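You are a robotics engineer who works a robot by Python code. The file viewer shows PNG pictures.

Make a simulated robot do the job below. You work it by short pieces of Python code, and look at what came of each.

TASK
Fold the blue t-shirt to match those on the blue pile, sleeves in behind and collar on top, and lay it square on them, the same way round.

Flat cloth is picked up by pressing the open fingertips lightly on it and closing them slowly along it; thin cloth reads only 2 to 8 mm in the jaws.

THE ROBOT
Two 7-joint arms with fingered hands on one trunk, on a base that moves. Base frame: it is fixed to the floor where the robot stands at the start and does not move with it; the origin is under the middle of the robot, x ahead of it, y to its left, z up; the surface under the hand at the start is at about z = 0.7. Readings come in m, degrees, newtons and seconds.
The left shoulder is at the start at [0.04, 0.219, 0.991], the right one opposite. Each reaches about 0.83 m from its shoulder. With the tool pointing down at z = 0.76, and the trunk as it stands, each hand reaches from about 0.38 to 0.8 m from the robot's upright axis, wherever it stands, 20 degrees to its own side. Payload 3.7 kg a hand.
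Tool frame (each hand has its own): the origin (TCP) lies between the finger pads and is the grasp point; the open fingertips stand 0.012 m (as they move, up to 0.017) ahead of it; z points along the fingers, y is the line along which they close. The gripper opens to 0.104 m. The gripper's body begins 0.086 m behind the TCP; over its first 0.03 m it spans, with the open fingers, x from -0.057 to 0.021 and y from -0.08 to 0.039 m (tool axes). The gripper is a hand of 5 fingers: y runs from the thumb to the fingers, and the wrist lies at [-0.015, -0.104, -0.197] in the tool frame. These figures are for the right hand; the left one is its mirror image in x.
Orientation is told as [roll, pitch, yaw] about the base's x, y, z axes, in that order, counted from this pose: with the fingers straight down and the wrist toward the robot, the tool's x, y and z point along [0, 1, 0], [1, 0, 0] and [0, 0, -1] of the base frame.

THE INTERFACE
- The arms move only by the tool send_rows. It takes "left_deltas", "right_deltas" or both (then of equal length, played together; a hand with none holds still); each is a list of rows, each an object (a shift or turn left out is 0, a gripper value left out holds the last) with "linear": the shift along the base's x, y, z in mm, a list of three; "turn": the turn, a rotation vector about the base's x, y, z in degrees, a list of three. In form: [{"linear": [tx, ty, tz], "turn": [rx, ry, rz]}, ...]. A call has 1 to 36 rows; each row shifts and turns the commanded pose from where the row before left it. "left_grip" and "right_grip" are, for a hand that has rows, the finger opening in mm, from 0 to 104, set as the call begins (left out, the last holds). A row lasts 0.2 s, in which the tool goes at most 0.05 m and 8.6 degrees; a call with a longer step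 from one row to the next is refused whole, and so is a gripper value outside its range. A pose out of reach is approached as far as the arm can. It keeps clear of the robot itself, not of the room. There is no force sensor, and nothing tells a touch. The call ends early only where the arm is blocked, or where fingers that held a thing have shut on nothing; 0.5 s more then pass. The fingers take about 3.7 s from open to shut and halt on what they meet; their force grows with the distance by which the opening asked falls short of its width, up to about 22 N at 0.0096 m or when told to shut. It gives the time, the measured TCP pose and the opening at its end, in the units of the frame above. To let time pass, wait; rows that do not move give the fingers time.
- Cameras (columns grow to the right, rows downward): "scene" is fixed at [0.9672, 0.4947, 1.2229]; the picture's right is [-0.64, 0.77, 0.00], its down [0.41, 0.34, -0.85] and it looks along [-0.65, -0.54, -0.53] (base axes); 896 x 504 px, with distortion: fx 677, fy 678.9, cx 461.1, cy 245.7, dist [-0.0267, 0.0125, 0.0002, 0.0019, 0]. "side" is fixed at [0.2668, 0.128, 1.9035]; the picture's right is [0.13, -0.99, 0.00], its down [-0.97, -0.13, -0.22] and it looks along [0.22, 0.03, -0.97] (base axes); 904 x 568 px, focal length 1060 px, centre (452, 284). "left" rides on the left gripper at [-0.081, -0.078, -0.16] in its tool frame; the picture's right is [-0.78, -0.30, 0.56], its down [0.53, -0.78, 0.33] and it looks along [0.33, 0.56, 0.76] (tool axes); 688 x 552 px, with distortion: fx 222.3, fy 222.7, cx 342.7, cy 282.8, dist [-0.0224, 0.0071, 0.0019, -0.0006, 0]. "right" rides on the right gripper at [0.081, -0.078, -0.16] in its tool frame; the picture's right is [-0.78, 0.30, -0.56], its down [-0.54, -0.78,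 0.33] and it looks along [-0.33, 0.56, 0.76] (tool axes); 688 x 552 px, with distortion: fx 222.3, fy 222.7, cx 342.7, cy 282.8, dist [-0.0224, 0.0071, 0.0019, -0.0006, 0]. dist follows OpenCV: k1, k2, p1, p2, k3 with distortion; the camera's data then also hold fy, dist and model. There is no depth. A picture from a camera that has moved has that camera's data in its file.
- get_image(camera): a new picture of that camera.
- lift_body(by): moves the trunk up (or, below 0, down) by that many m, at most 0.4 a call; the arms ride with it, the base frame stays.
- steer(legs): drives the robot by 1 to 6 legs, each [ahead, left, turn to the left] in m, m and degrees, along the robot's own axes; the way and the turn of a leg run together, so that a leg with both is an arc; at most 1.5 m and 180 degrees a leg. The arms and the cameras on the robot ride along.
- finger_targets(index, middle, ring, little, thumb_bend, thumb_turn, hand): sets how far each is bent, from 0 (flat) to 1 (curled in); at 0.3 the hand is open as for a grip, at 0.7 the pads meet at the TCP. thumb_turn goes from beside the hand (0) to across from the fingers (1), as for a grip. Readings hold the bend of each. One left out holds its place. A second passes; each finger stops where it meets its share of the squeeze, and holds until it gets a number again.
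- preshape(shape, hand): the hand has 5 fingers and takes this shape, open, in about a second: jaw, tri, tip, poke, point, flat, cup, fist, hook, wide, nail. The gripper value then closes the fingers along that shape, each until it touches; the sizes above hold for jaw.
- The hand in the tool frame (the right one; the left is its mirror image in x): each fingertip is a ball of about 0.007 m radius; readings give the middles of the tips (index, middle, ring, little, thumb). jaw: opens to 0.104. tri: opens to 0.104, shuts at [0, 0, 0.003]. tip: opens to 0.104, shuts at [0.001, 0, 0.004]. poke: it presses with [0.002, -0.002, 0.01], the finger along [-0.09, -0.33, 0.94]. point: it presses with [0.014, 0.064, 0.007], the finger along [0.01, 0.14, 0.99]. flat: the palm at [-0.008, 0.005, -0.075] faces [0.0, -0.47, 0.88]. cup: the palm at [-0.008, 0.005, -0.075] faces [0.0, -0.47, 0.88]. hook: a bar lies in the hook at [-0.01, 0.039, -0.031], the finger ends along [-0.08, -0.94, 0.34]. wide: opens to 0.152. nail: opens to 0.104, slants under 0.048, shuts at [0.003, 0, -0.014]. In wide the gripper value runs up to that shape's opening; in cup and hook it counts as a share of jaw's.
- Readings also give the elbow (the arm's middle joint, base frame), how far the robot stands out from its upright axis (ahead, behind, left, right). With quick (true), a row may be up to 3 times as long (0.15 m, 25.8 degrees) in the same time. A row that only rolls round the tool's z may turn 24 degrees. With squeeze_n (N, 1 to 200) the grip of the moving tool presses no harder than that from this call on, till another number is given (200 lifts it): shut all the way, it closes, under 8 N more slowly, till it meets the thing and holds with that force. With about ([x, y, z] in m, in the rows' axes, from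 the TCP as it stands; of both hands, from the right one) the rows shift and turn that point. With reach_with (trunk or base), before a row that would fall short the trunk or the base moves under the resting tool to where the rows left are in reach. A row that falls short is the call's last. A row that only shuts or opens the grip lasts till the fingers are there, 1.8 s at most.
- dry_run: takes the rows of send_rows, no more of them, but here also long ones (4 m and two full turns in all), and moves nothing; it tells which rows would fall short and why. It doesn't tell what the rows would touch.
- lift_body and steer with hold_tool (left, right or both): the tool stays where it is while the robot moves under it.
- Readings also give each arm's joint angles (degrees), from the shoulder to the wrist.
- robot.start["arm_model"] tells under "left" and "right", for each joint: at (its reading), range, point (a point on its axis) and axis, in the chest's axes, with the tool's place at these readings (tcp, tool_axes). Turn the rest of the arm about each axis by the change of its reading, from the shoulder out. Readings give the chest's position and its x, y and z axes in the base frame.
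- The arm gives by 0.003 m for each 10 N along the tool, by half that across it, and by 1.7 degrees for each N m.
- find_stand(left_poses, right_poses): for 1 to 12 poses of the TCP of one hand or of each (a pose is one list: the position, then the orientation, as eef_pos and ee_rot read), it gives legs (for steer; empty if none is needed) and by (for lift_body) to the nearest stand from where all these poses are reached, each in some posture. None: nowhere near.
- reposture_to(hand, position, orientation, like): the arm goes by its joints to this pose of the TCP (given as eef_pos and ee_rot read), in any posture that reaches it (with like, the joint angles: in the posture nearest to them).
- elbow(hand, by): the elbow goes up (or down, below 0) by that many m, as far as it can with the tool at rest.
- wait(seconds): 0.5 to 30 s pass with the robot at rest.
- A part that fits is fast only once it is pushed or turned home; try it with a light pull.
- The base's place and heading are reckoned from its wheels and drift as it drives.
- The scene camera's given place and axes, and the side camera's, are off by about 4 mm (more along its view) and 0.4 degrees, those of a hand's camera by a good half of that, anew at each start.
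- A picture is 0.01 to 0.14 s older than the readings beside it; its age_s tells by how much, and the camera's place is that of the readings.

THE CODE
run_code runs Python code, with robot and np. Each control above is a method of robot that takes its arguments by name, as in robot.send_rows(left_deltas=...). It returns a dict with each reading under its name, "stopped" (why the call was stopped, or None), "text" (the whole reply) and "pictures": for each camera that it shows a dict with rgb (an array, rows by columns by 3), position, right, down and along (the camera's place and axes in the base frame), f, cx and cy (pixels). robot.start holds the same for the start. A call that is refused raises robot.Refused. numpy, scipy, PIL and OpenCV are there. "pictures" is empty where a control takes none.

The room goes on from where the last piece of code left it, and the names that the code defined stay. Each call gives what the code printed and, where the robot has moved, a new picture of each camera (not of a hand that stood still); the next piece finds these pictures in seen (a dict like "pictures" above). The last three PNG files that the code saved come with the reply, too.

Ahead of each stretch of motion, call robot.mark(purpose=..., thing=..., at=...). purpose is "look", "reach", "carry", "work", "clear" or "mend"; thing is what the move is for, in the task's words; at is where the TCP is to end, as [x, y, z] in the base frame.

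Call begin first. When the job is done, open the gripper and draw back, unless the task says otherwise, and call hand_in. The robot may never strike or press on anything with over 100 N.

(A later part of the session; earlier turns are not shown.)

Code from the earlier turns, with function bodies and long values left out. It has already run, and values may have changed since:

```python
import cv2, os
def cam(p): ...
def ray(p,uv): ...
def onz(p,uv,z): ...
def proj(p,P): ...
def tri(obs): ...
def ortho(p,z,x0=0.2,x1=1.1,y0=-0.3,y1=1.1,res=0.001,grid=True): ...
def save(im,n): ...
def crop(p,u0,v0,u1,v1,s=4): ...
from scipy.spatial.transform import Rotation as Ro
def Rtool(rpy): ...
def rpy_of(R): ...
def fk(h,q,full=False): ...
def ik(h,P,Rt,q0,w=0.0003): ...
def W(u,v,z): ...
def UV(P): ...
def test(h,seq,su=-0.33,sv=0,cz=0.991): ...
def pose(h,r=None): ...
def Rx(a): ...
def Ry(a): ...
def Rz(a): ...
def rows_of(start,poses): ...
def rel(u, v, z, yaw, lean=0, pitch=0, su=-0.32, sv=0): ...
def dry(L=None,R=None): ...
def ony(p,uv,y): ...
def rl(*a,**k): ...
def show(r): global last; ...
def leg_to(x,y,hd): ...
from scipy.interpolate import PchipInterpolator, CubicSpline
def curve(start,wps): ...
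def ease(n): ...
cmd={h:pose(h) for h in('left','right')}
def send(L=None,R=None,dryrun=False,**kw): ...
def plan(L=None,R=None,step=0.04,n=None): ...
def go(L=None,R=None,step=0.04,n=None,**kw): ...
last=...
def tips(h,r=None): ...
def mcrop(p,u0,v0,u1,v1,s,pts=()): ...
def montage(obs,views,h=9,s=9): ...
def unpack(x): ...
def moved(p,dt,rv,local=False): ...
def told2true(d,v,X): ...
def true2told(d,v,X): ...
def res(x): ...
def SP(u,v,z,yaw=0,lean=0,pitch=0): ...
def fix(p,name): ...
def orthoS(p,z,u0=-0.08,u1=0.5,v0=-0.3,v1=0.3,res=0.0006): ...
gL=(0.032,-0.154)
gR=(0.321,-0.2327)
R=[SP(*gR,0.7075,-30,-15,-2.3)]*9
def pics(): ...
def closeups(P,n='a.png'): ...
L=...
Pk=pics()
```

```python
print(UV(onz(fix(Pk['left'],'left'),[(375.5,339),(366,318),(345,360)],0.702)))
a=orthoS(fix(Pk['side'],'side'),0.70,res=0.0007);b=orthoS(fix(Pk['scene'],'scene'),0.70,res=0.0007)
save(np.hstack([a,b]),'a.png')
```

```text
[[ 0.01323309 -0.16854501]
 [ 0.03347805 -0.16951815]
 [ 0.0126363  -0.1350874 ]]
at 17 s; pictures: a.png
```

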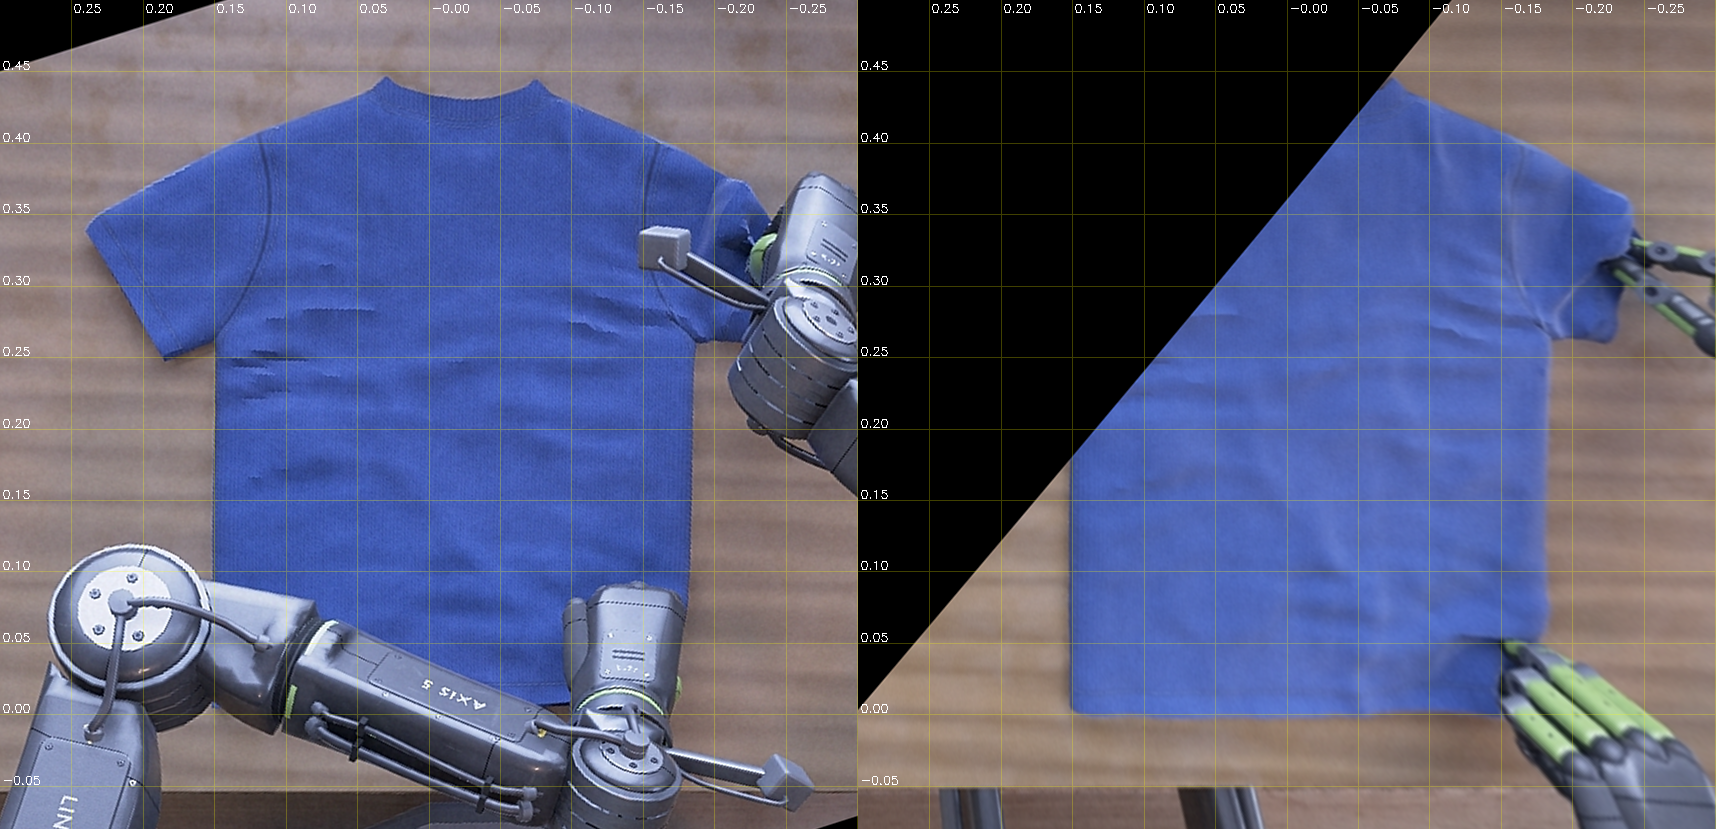

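```python
L=[SP(0.037,-0.154,0.714,-5,0,0.3),SP(0.038,-0.158,0.722,-5,0,0)]+[SP(0.039,-0.162,0.726,-5,0,0)]*3
R=[SP(*gR,0.713,-30,-15,-2.3),SP(0.321,-0.230,0.720,-30,-15,-2.3)]+[SP(0.321,-0.228,0.726,-30,-15,-2.3)]*3
r=send(L,R,left_grip=44,squeeze_n=6)
```

```text
stopped None
time 18.2
left_eef_pos [0.3803, 0.0623, 0.7277]
left_ee_rot [-0.1, 0.3, -15.1]
left_width 0.0442
right_eef_pos [0.6462, -0.053, 0.7273]
right_ee_rot [15.0, -2.2, -40.6]
right_width 0.0
robot x, y, heading [0.0709, 0.27, -9.3]
chest position [0.0695, 0.2704, 0.9909]
left uvz [ 0.0383 -0.1619] 0.7277 err [-0.6  0.2  1.7] tips [0.0001, 0.0288, 0.0042] [0.0004, -0.0297, 0.0027] [0.53, 0.93, 0.95, 0.96, 0.52, 1.0]
right uvz [ 0.3203 -0.2288] 0.7273 err [-0.8 -0.6  1.3] tips [0.0016, 0.0064, 0.0056] [-0.0003, -0.0085, 0.0035] [0.66, 1.0, 1.0, 1.0, 0.7, 1.0]
["left joints allow a turn about the tool's z of: [170.0, -40.0]", "right joints allow a turn about the tool's z of: [100.0, -50.0]"]
at 18 s; pictures: scene, right, left, side
```

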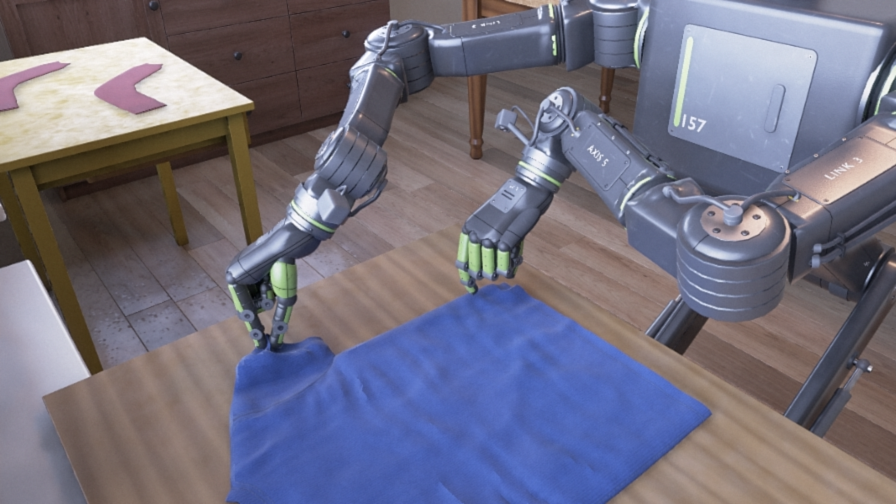

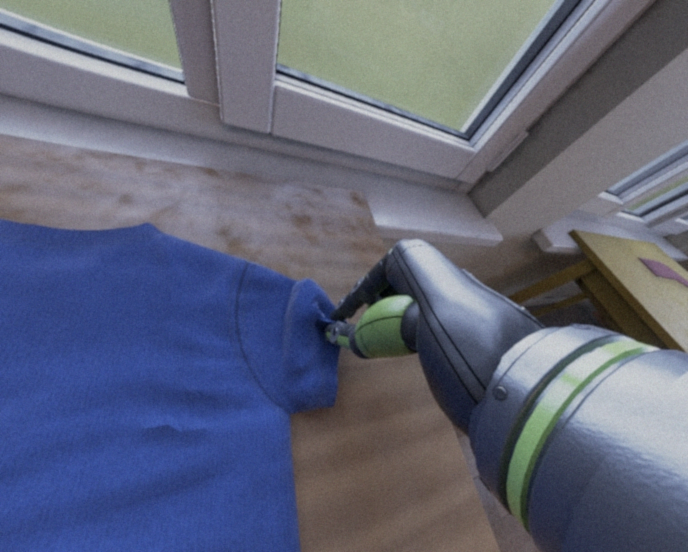

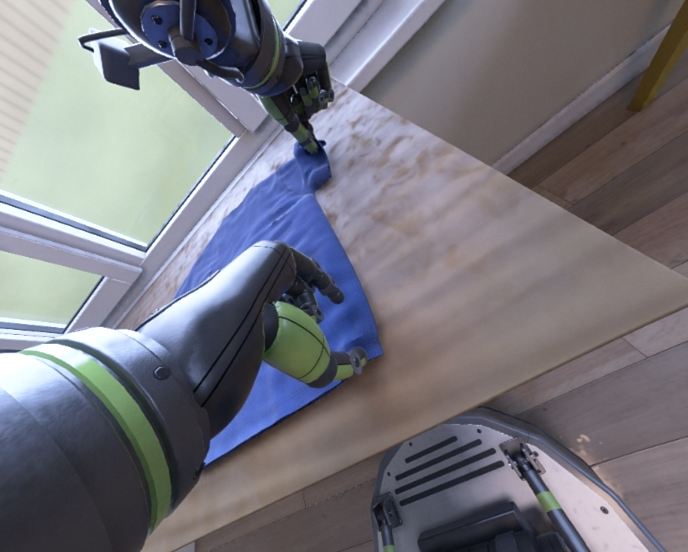

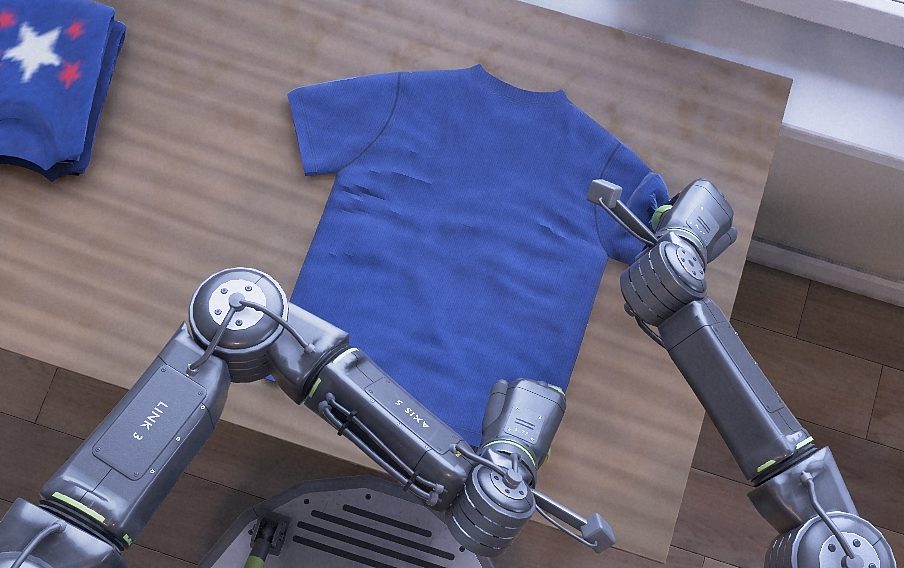

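```python
Pk=dict(seen)
closeups(Pk)
def both(P,n='b.png',z=0.70):
    save(np.hstack([orthoS(fix(P['side'],'side'),z,res=0.0007),orthoS(fix(P['scene'],'scene'),z,res=0.0007)]),n)
both(Pk)
save(orthoS(fix(Pk['left'],'left'),0.702,-0.06,0.14,-0.25,-0.05,0.0003),'c.png')
```

```text
at 18 s; pictures: a.png, b.png, c.png
```

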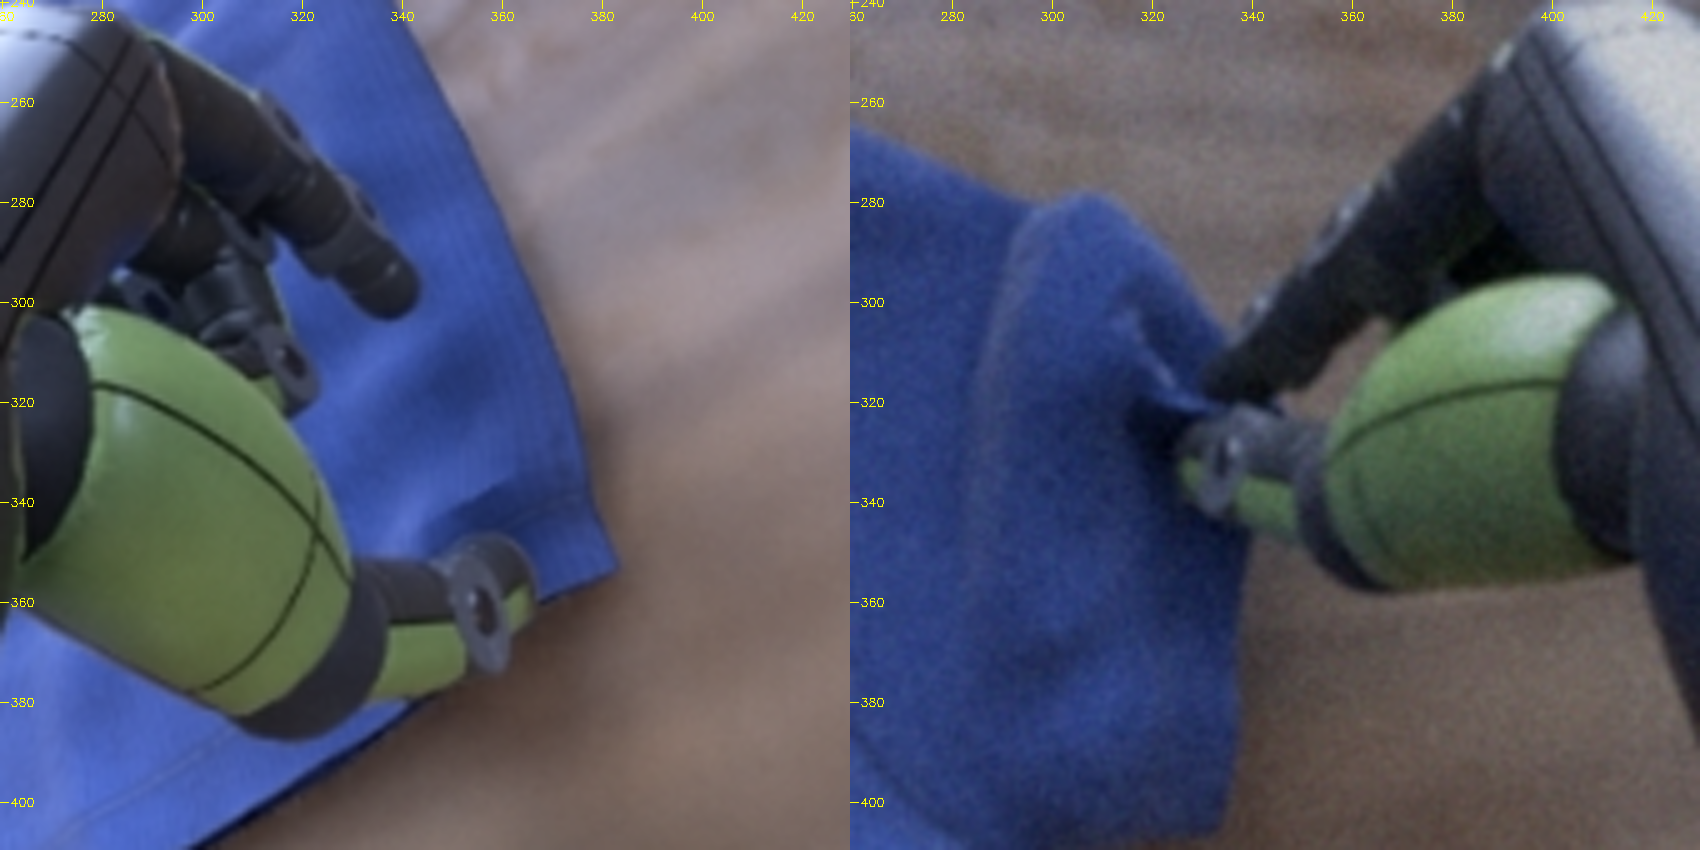

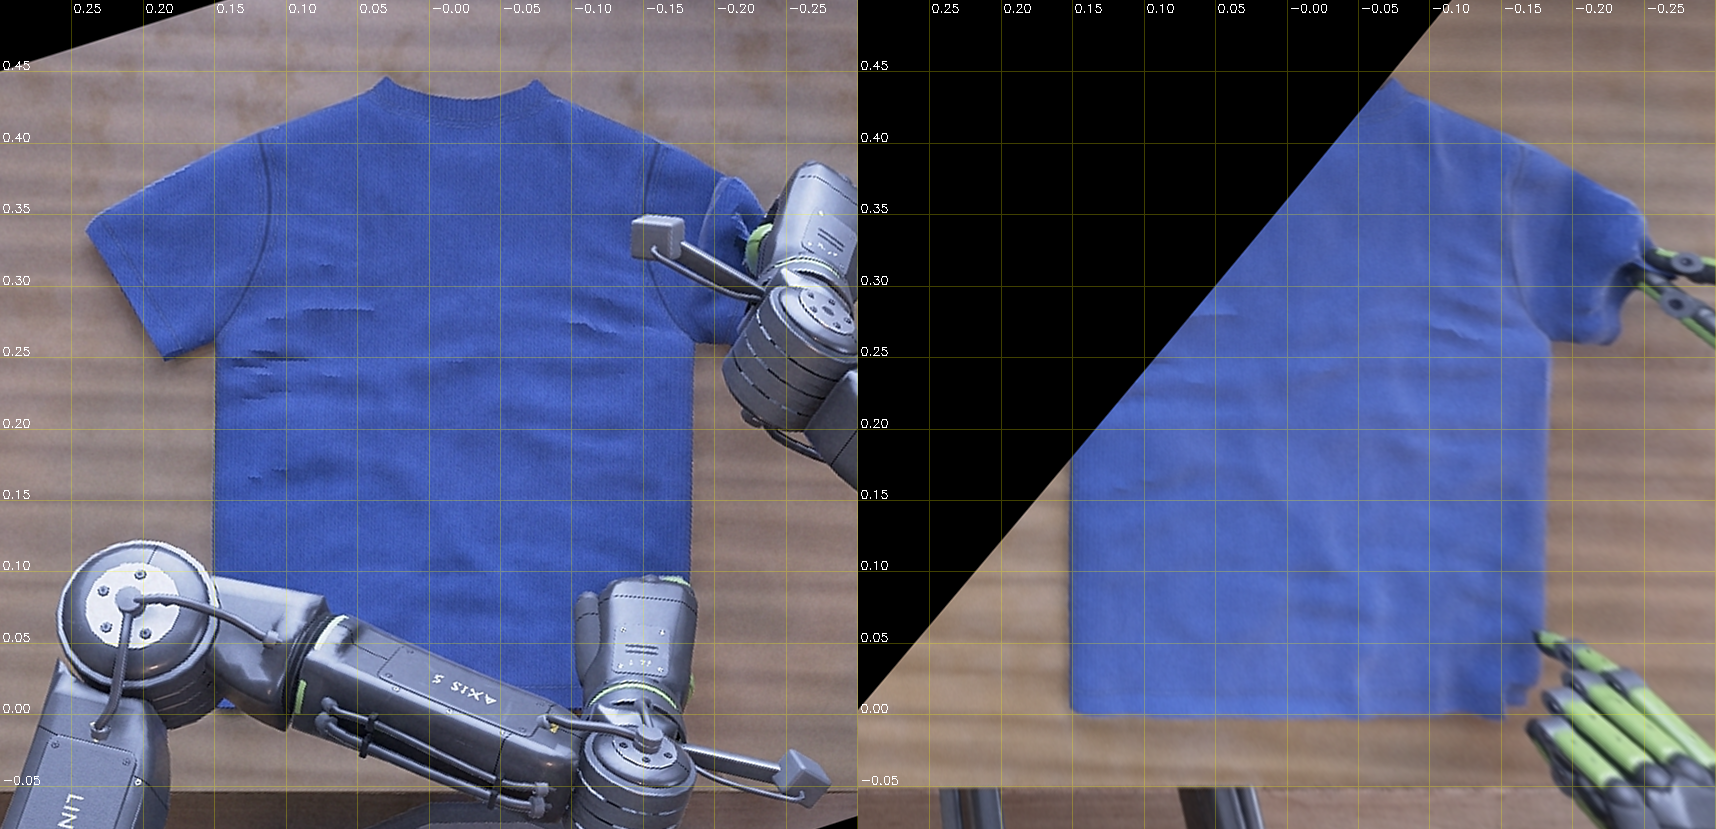

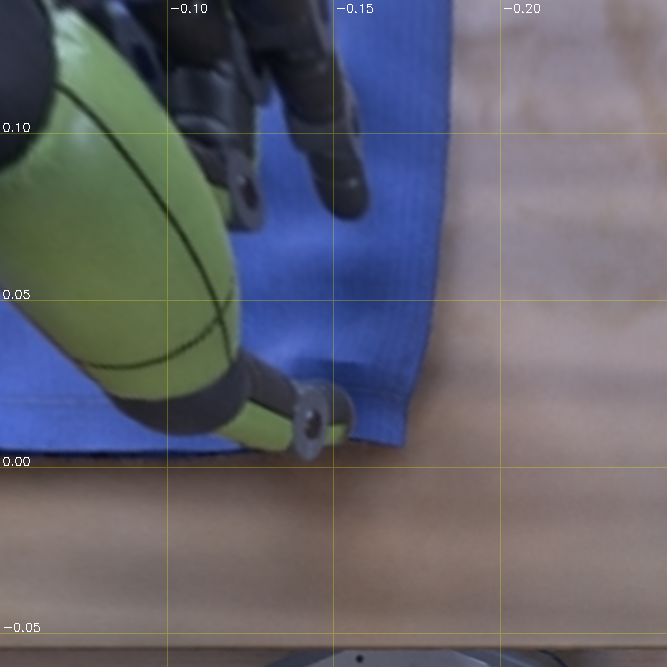

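```python
gL=(0.044,-0.163)
r=send([SP(*gL,0.718,-5,0,0.1),SP(*gL,0.7115,-5,0,0.1),SP(*gL,0.7095,-5,0,0.1)],None)
r=send([SP(*gL,0.7095,-5,0,0.1)]*9+[SP(*gL,0.714,-5,0,0.1),SP(0.043,-0.161,0.724,-5,0,0.1)],None,left_grip=0,squeeze_n=10)
```

```text
stopped None
time 19.1
left_eef_pos [0.3851, 0.0599, 0.7122]
left_ee_rot [-0.1, 0.2, -15.1]
left_width 0.0443
right_eef_pos [0.646, -0.0529, 0.7275]
right_ee_rot [15.0, -2.2, -40.6]
right_width 0.0
robot x, y, heading [0.0709, 0.27, -9.3]
chest position [0.0693, 0.2706, 0.9909]
left uvz [ 0.0435 -0.1634] 0.7122 err [-0.6 -0.3  2.7] tips [0.0001, 0.0288, 0.0042] [0.0004, -0.0297, 0.0027] [0.53, 0.93, 0.95, 0.96, 0.52, 1.0]
right uvz [ 0.3201 -0.2287] 0.7275 err [-1.  -0.5  1.5] tips [0.0016, 0.0064, 0.0056] [-0.0003, -0.0085, 0.0035] [0.66, 1.0, 1.0, 1.0, 0.7, 1.0]
["left joints allow a turn about the tool's z of: [160.0, -40.0]"]
stopped None
time 24.0
left_eef_pos [0.3849, 0.0627, 0.7251]
left_ee_rot [0.2, 0.0, -15.1]
left_width 0.0
right_eef_pos [0.6461, -0.0529, 0.7273]
right_ee_rot [15.0, -2.2, -40.6]
right_width 0.0
robot x, y, heading [0.0709, 0.27, -9.3]
chest position [0.0696, 0.2705, 0.9911]
left uvz [ 0.0428 -0.1607] 0.7251 err [-0.1  0.3  1.1] tips [-0.0018, 0.0049, 0.0037] [0.0004, -0.0094, 0.0033] [0.68, 1.0, 1.0, 1.0, 0.7, 1.0]
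right uvz [ 0.3202 -0.2287] 0.7273 err [-0.9 -0.5  1.3] tips [0.0016, 0.0064, 0.0056] [-0.0003, -0.0085, 0.0035] [0.66, 1.0, 1.0, 1.0, 0.7, 1.0]
["left joints allow a turn about the tool's z of: [170.0, -40.0]"]
at 24 s; pictures: scene, left, side
```

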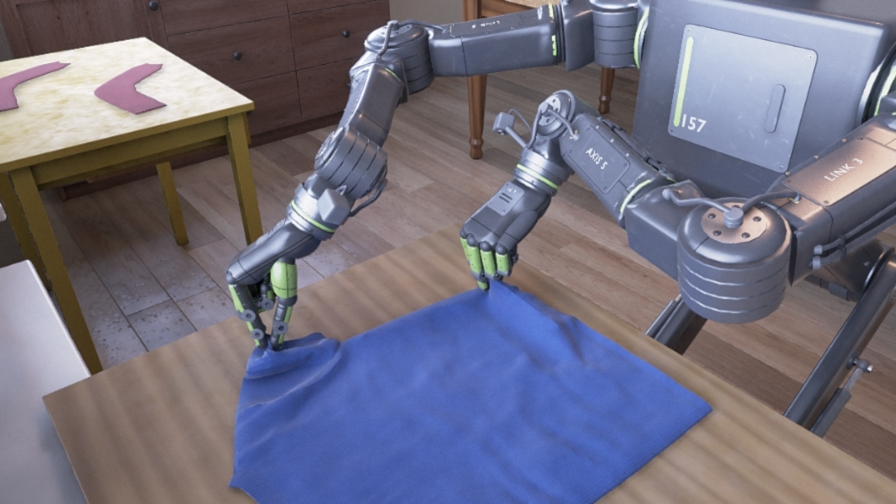

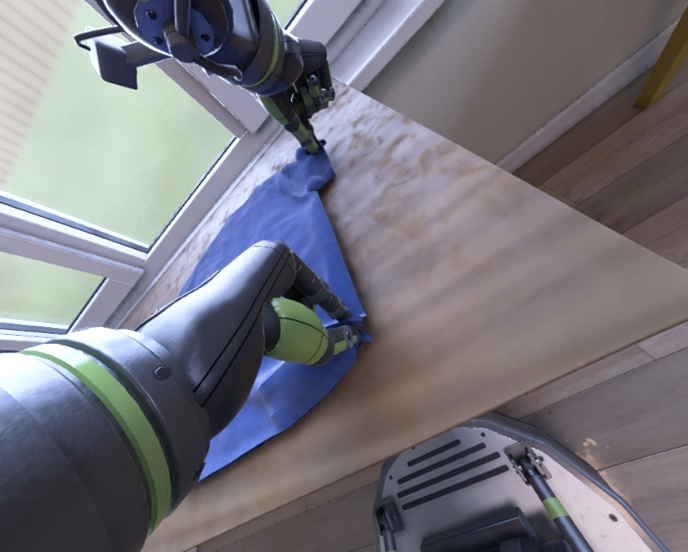

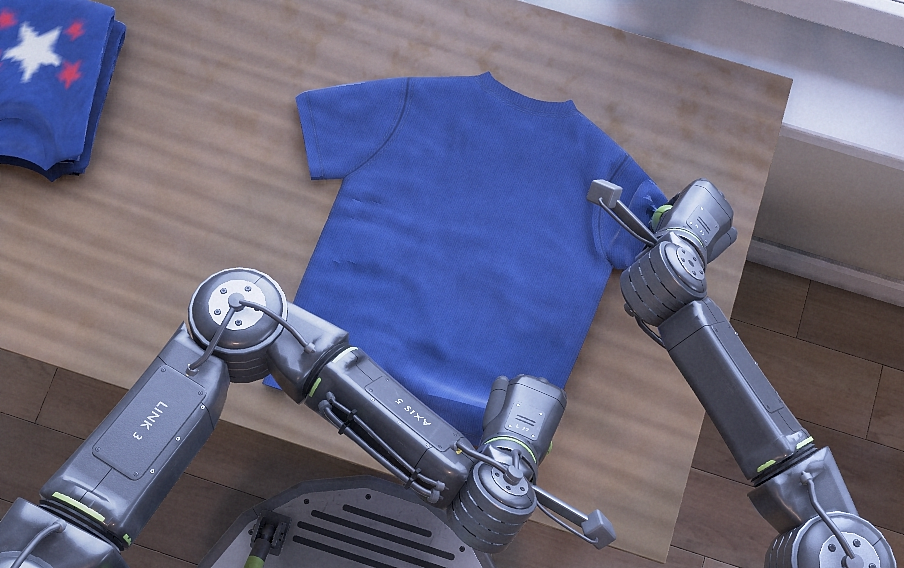

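```python
Pk.update(seen)
save(np.hstack([mcrop(Pk['left'],260,240,430,410,5),cv2.resize(mcrop(Pk['scene'],420,220,590,390,5),(850,850))]),'a.png')
both(Pk)
```

```text
at 24 s; pictures: a.png, b.png
```

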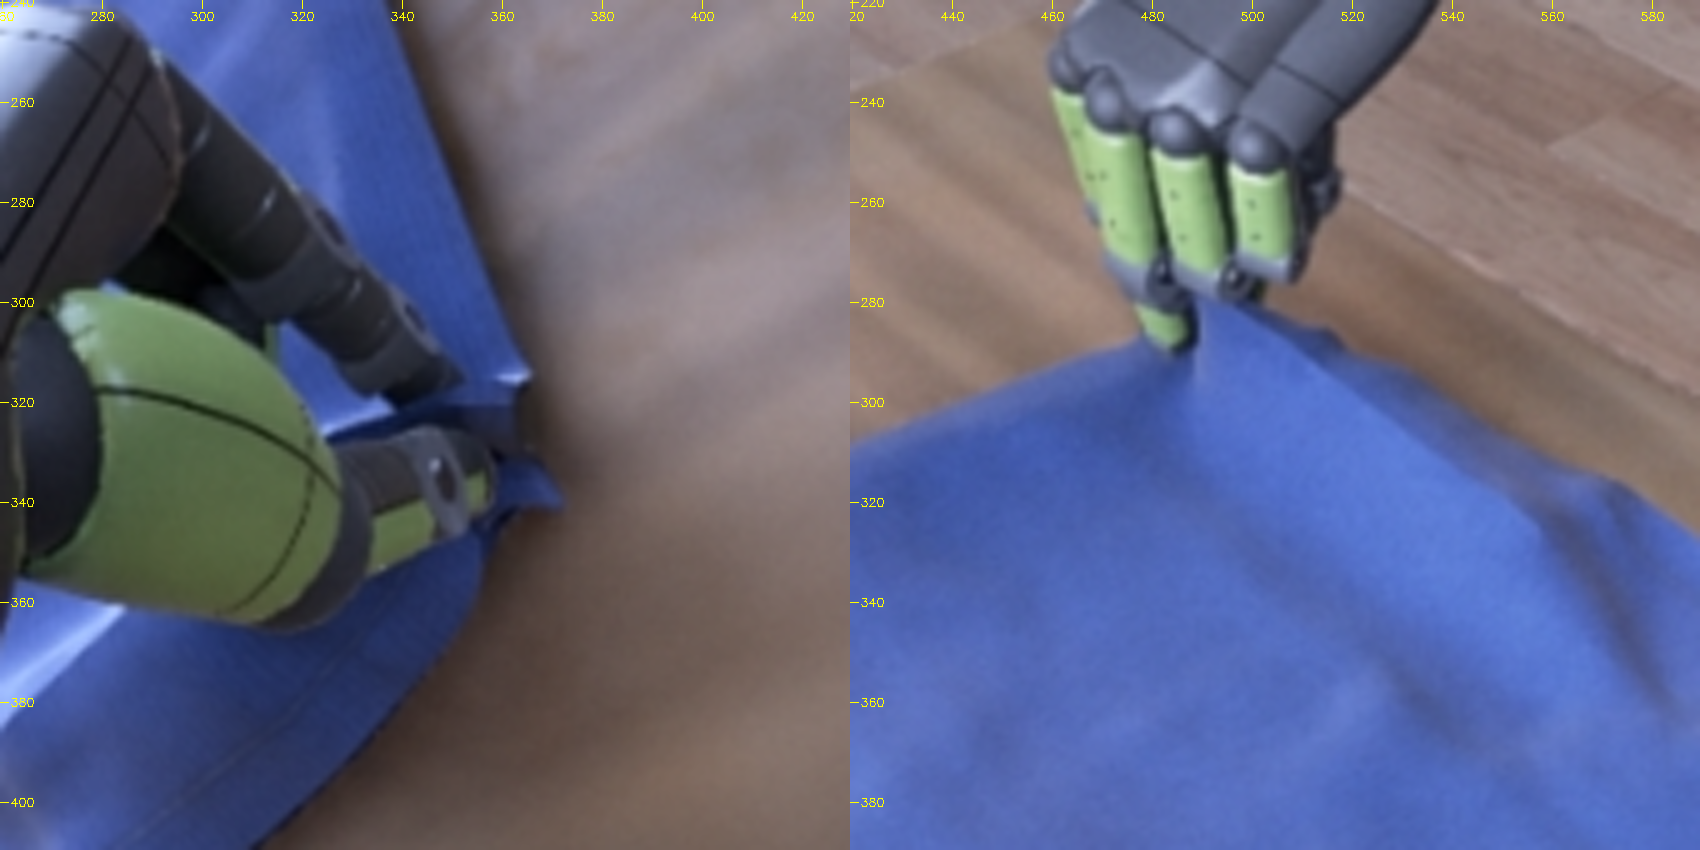

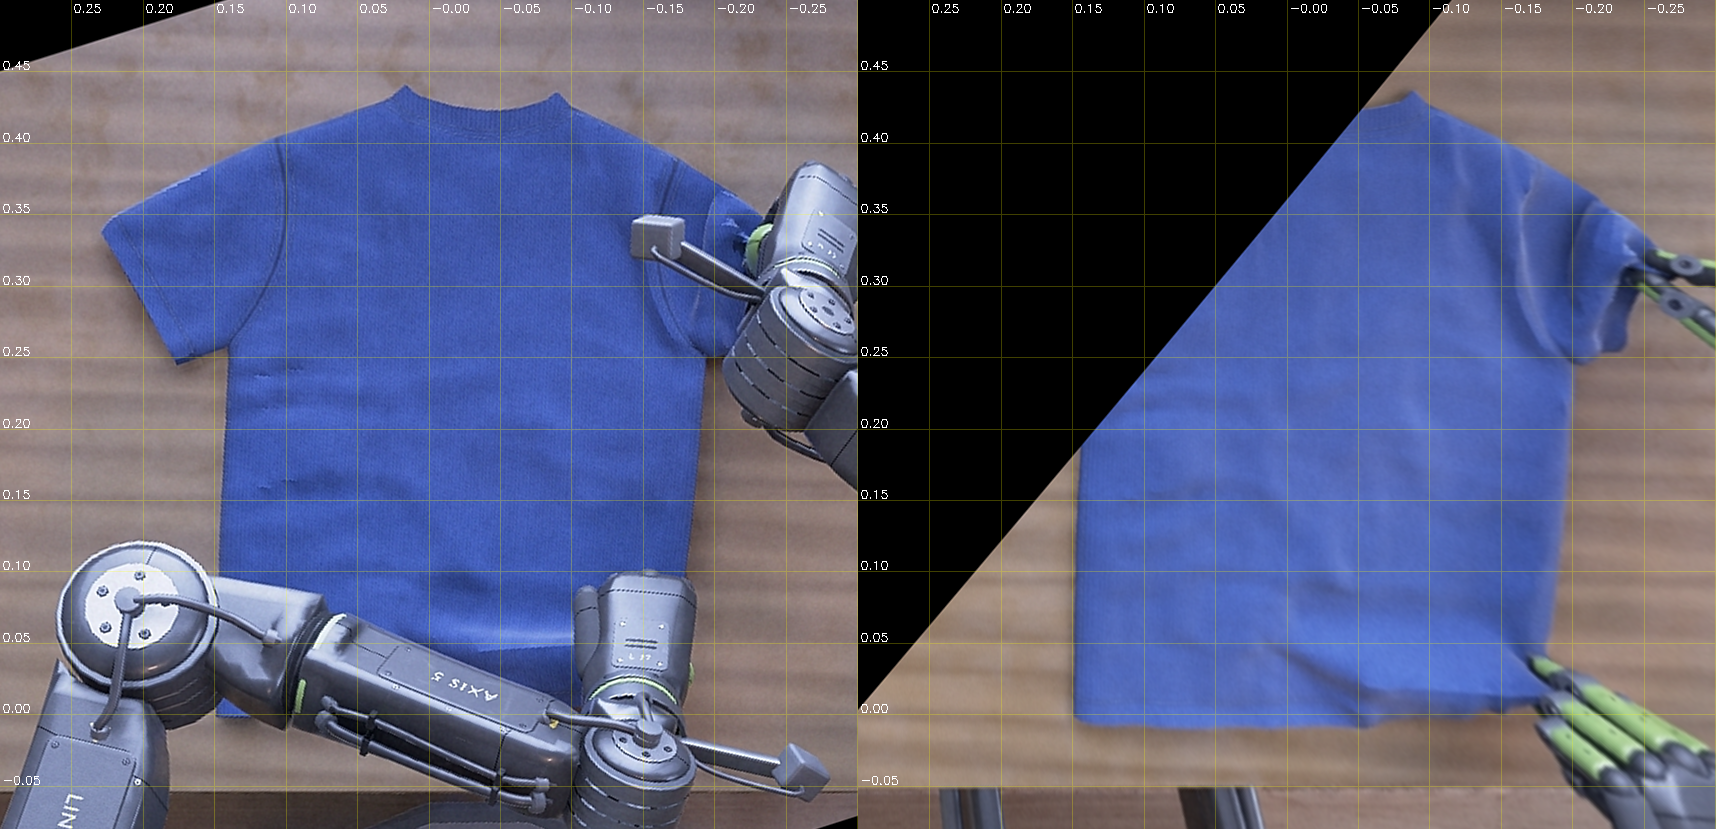

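```python
def own(u0,v0,a):
    c,s=np.cos(np.radians(a)),np.sin(np.radians(a))
    def F(u,v,z,yaw=0,lean=0,pitch=0): return SP(u0+c*u-s*v,v0+s*u+c*v,z,yaw+a,lean,pitch)
    return F
F=own(-0.008,-0.017,-2.5)
def arcL(t):
    th=np.radians(t);k=t/180
    return F(0.055-0.008*min(1,2*k),-0.083-(0.059+0.004*k)*np.cos(th),0.724+0.008*k+0.046*np.sin(th),-2.5-5*k,45*k,0)
def arcR(t):
    th=np.radians(t);k=t/180
    r=0.115+0.027*min(1,k*2.2)
    return F(0.338-0.022*min(1,2*k),-0.083-r*np.cos(th),0.726+0.006*k+0.108*np.sin(th),-27.5+45*k,-15+37*k,-2.3*(1-k))
print(arcL(0)[0]-cmd['left'][0],arcR(0)[0]-cmd['right'][0])
ts=140*ease(16)
L=[arcL(t) for t in ts];R=[arcR(t) for t in ts]
robot.mark(purpose='work',thing='fold the right side of the blue t-shirt in',at=[float(x) for x in arcR(180)[0]])
if send(L+[arcL(180)],R+[arcR(180)],dryrun=True): r=send(L,R)
```

```text
[-0.00225777  0.0001341   0.        ] [-0.00023166 -0.00153811  0.        ]
dry ok
stopped None
time 28.6
left_eef_pos [0.3977, 0.1681, 0.7615]
left_ee_rot [-35.1, -0.3, -19.0]
left_width 0.0
right_eef_pos [0.6738, 0.1687, 0.8012]
right_ee_rot [-13.7, -0.4, -5.1]
right_width 0.0
robot x, y, heading [0.0709, 0.27, -9.3]
chest position [0.07, 0.2726, 0.9904]
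left uvz [ 0.0369 -0.0547] 0.7615 err [-0.5 -0.1  1.7] tips [-0.0018, 0.0049, 0.0037] [0.0004, -0.0094, 0.0033] [0.69, 1.0, 1.0, 1.0, 0.7, 1.0]
right uvz [ 0.3086 -0.0057] 0.8012 err [-0.3 -0.6  1.1] tips [0.0016, 0.0064, 0.0056] [-0.0003, -0.0085, 0.0035] [0.66, 1.0, 1.0, 1.0, 0.7, 1.0]
["left joints allow a turn about the tool's z of: [180.0, -80.0]", "right joints allow a turn about the tool's z of: [60.0, -40.0]"]
at 29 s; pictures: scene, right, left, side
```

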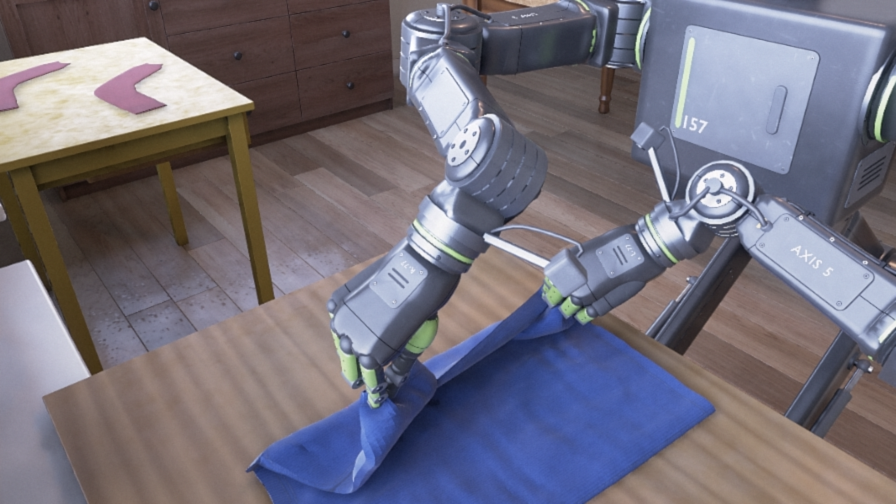

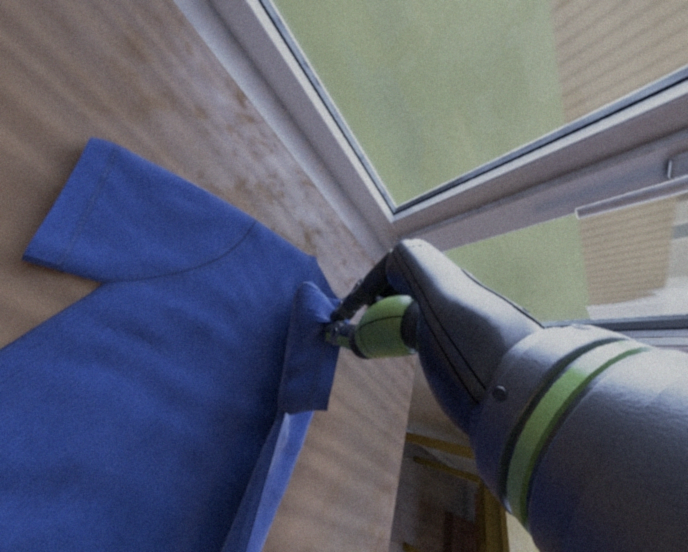

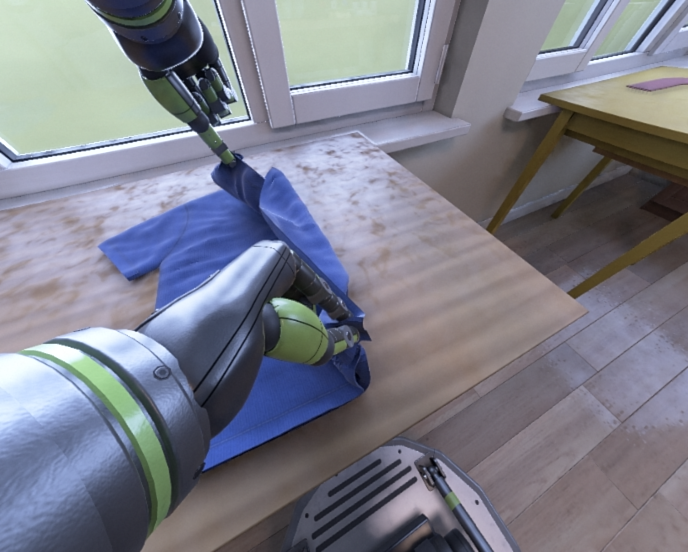

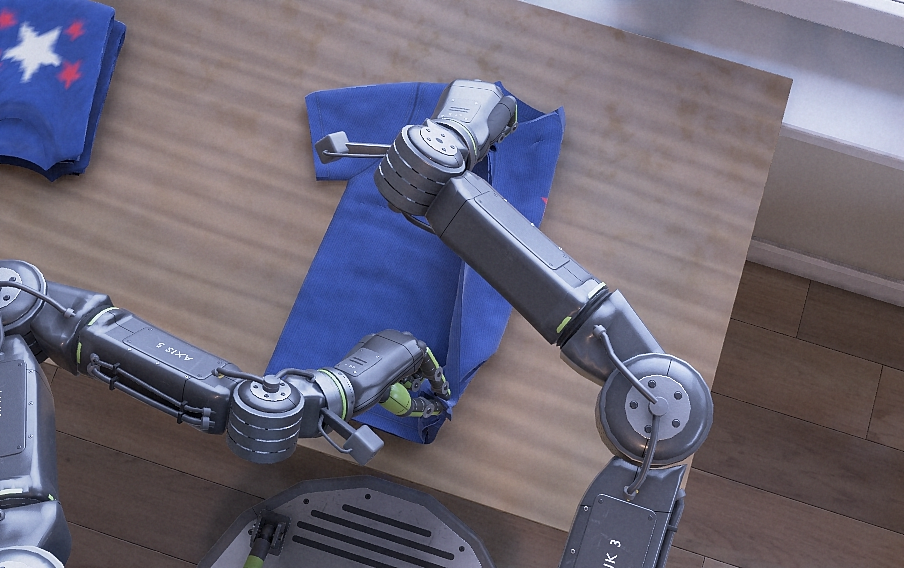

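```python
Pk.update(seen);both(Pk)
save(mcrop(Pk['scene'],230,250,650,504,3),'a.png')
save(mcrop(Pk['left'],180,120,420,440,4),'c.png')
```

```text
at 29 s; pictures: b.png, a.png, c.png
```

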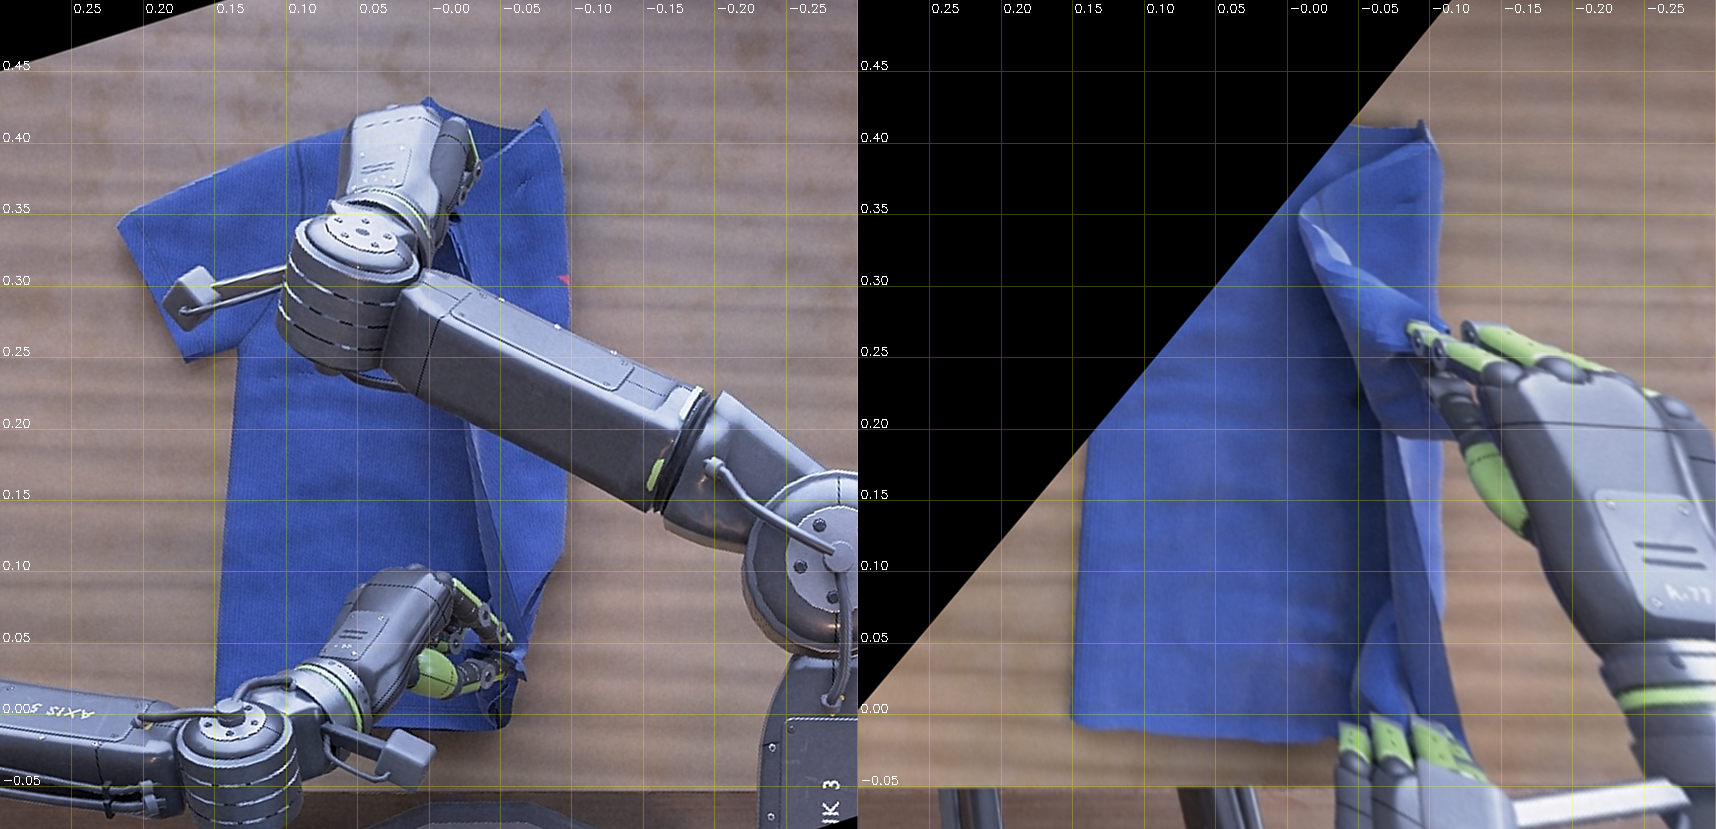

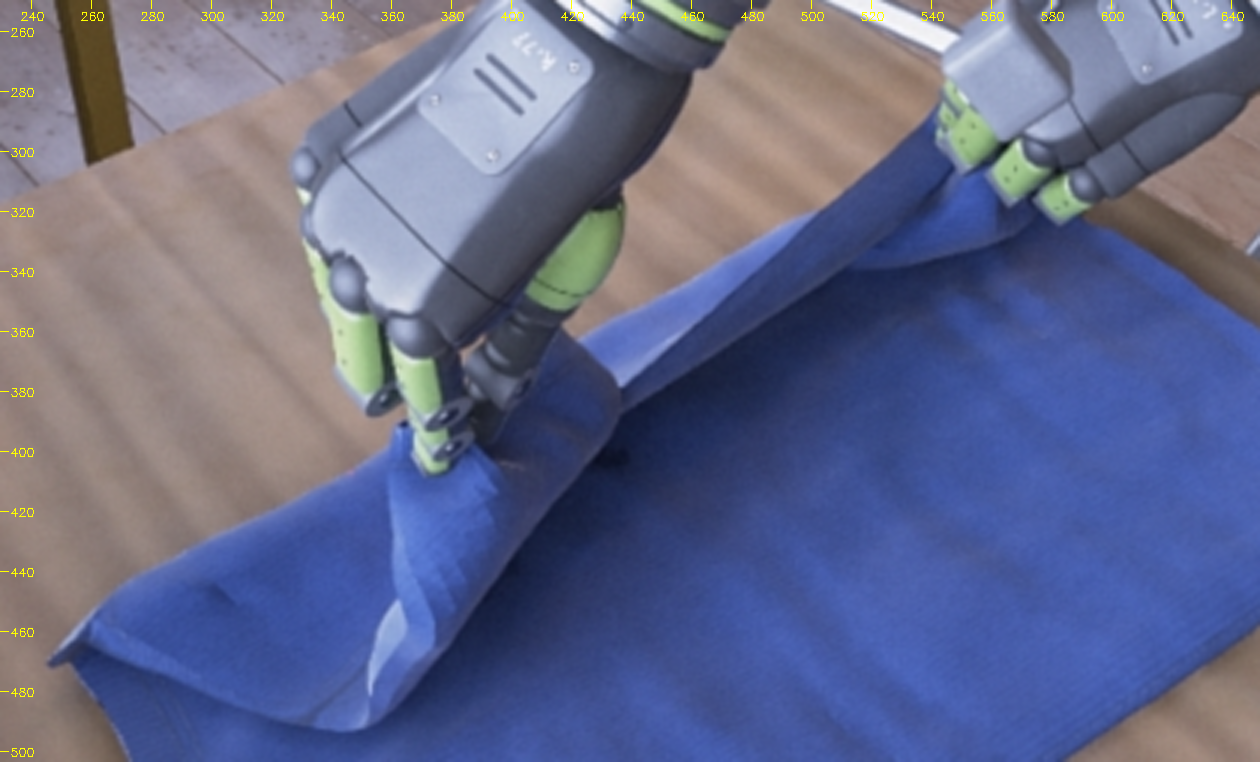

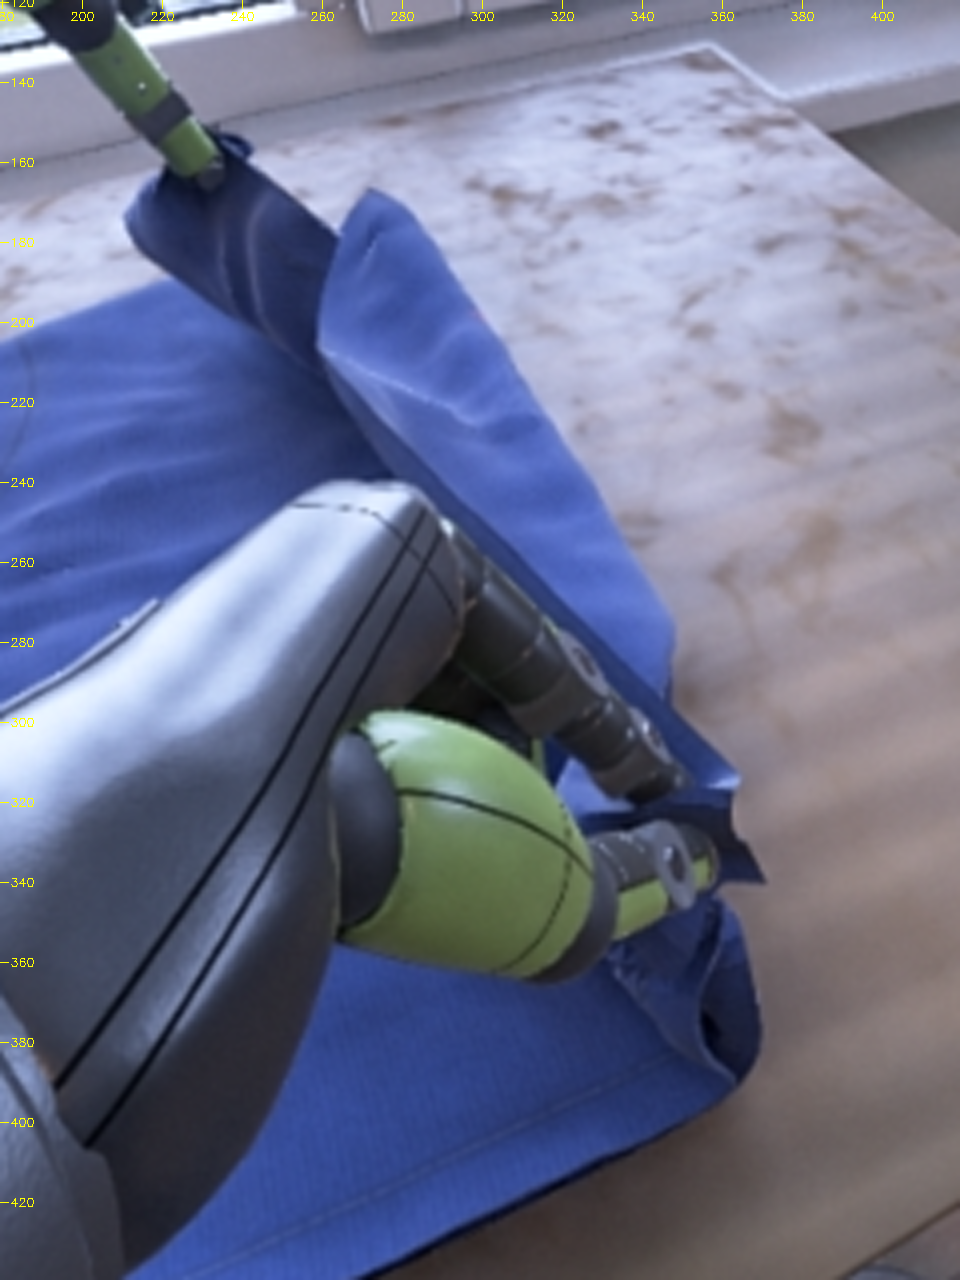

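```python
print(last['left_elbow'],last['right_elbow'],last['left_joint angles'],last['right_joint angles'])
F=own(-0.012,-0.016,-4)
Z=0.703
Lw=[F(0.05,-0.075,Z+0.073,-5,55),F(0.05,-0.112,Z+0.060,-5,68),F(0.05,-0.092,Z+0.061,-5,74),F(0.05,-0.068,Z+0.053,-5,76)]
Rw=[F(0.32,-0.055,Z+0.150,0,15),F(0.32,-0.118,Z+0.125,0,20),F(0.32,-0.07,Z+0.130,5,35),F(0.32,0.0,Z+0.075,10,50)]
def seq(Lw,Rw,ns):
    # joint timing: both hands pass their waypoints together
    out=[]
    for h,w in(('left',Lw),('right',Rw)):
        if w is None: out.append(None);continue
        st=cmd[h];Ps=np.array([st[0]]+[a[0] for a in w]);rv=np.array([np.zeros(3)]+[Ro.from_matrix(a[1]@st[1].T).as_rotvec() for a in w])
        f=PchipInterpolator(np.r_[0,np.cumsum(ns)],np.c_[Ps,rv]);N=sum(ns)
        out.append([(f(t)[:3],Ro.from_rotvec(f(t)[3:]).as_matrix()@st[1]) for t in N*ease(N+2)])
    return out
def chk(h,poses):
    q=np.array(last[h+'_joint angles'],float);C=np.array(last['chest axes']).T;c=np.array(last['chest position'])
    for p,R in poses:
        q,e,er=ik(h,C.T@(p-c),C.T@R,q);pts=fk(h,q,True)[2]@C.T+c
        cp=p+R@np.array([0.081 if h=='right' else -0.081,-0.078,-0.16])
        print(h,np.round(q),'e %.3f %.1f'%(e,er),'elbow',np.round(np.r_[UV(pts[3])[0],pts[3][2]],2),'wrist',np.round(np.r_[UV(pts[5])[0],pts[5][2]],2),'cam',np.round(np.r_[UV(cp)[0],cp[2]],2))
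chk('left',Lw);chk('right',Rw+[F(0.32,0.04,Z+0.04,10,50)])
l,r_=seq(Lw,Rw,[5,4,3,5])
send(l,r_+[] ,dryrun=True)
send(l+[l[-1]],r_+[F(0.32,0.04,Z+0.04,10,50)],dryrun=True)
```

```text
[0.4099, 0.601, 0.8659] [0.383, -0.0159, 1.0069] [62.3, 33.8, -81.7, 136.6, 29.0, -70.6, 104.3] [93.1, 6.4, -93.7, 70.3, -125.0, 79.9, -120.6]
left [ 50.  35. -77. 133.  19. -52. 111.] e 0.000 0.0 elbow [-0.06  0.38  0.82] wrist [-0.04  0.09  0.88] cam [-0.03  0.    0.93]
left [ 38.  30. -74. 126.   8. -38. 115.] e 0.000 0.0 elbow [-0.09  0.36  0.77] wrist [-0.04  0.07  0.82] cam [-0.03 -0.    0.9 ]
left [ 33.  35. -71. 126.   7. -28. 117.] e 0.000 0.0 elbow [-0.12  0.38  0.77] wrist [-0.04  0.1   0.8 ] cam [-0.03  0.03  0.89]
left [ 30.  39. -70. 125.   6. -21. 117.] e 0.000 0.0 elbow [-0.14  0.4   0.77] wrist [-0.04  0.12  0.79] cam [-0.02  0.06  0.87]
right [  98.   17.  -92.   78. -122.   88. -119.] e 0.000 0.0 elbow [ 0.05 -0.3   1.03] wrist [ 0.2  -0.05  1.05] cam [0.23 0.03 0.99]
right [  97.   25.  -96.   84. -125.   87. -121.] e 0.000 0.0 elbow [ 0.03 -0.34  1.03] wrist [ 0.2  -0.1   1.02] cam [ 0.23 -0.02  0.95]
right [  99.   10. -101.   75. -127.   93. -127.] e 0.000 0.0 elbow [ 0.05 -0.26  1.03] wrist [ 0.2  -0.01  1.  ] cam [0.22 0.05 0.92]
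right [  92.   -9. -110.   56. -134.   93. -133.] e 0.000 0.0 elbow [ 0.05 -0.15  0.99] wrist [0.19 0.09 0.92] cam [0.21 0.13 0.82]
right [  85.  -20. -112.   38. -135.   88. -135.] e 0.000 0.0 elbow [ 0.03 -0.1   0.96] wrist [0.19 0.13 0.88] cam [0.21 0.17 0.78]
dry ok
dry ok
at 29 s; pictures: scene, side
```

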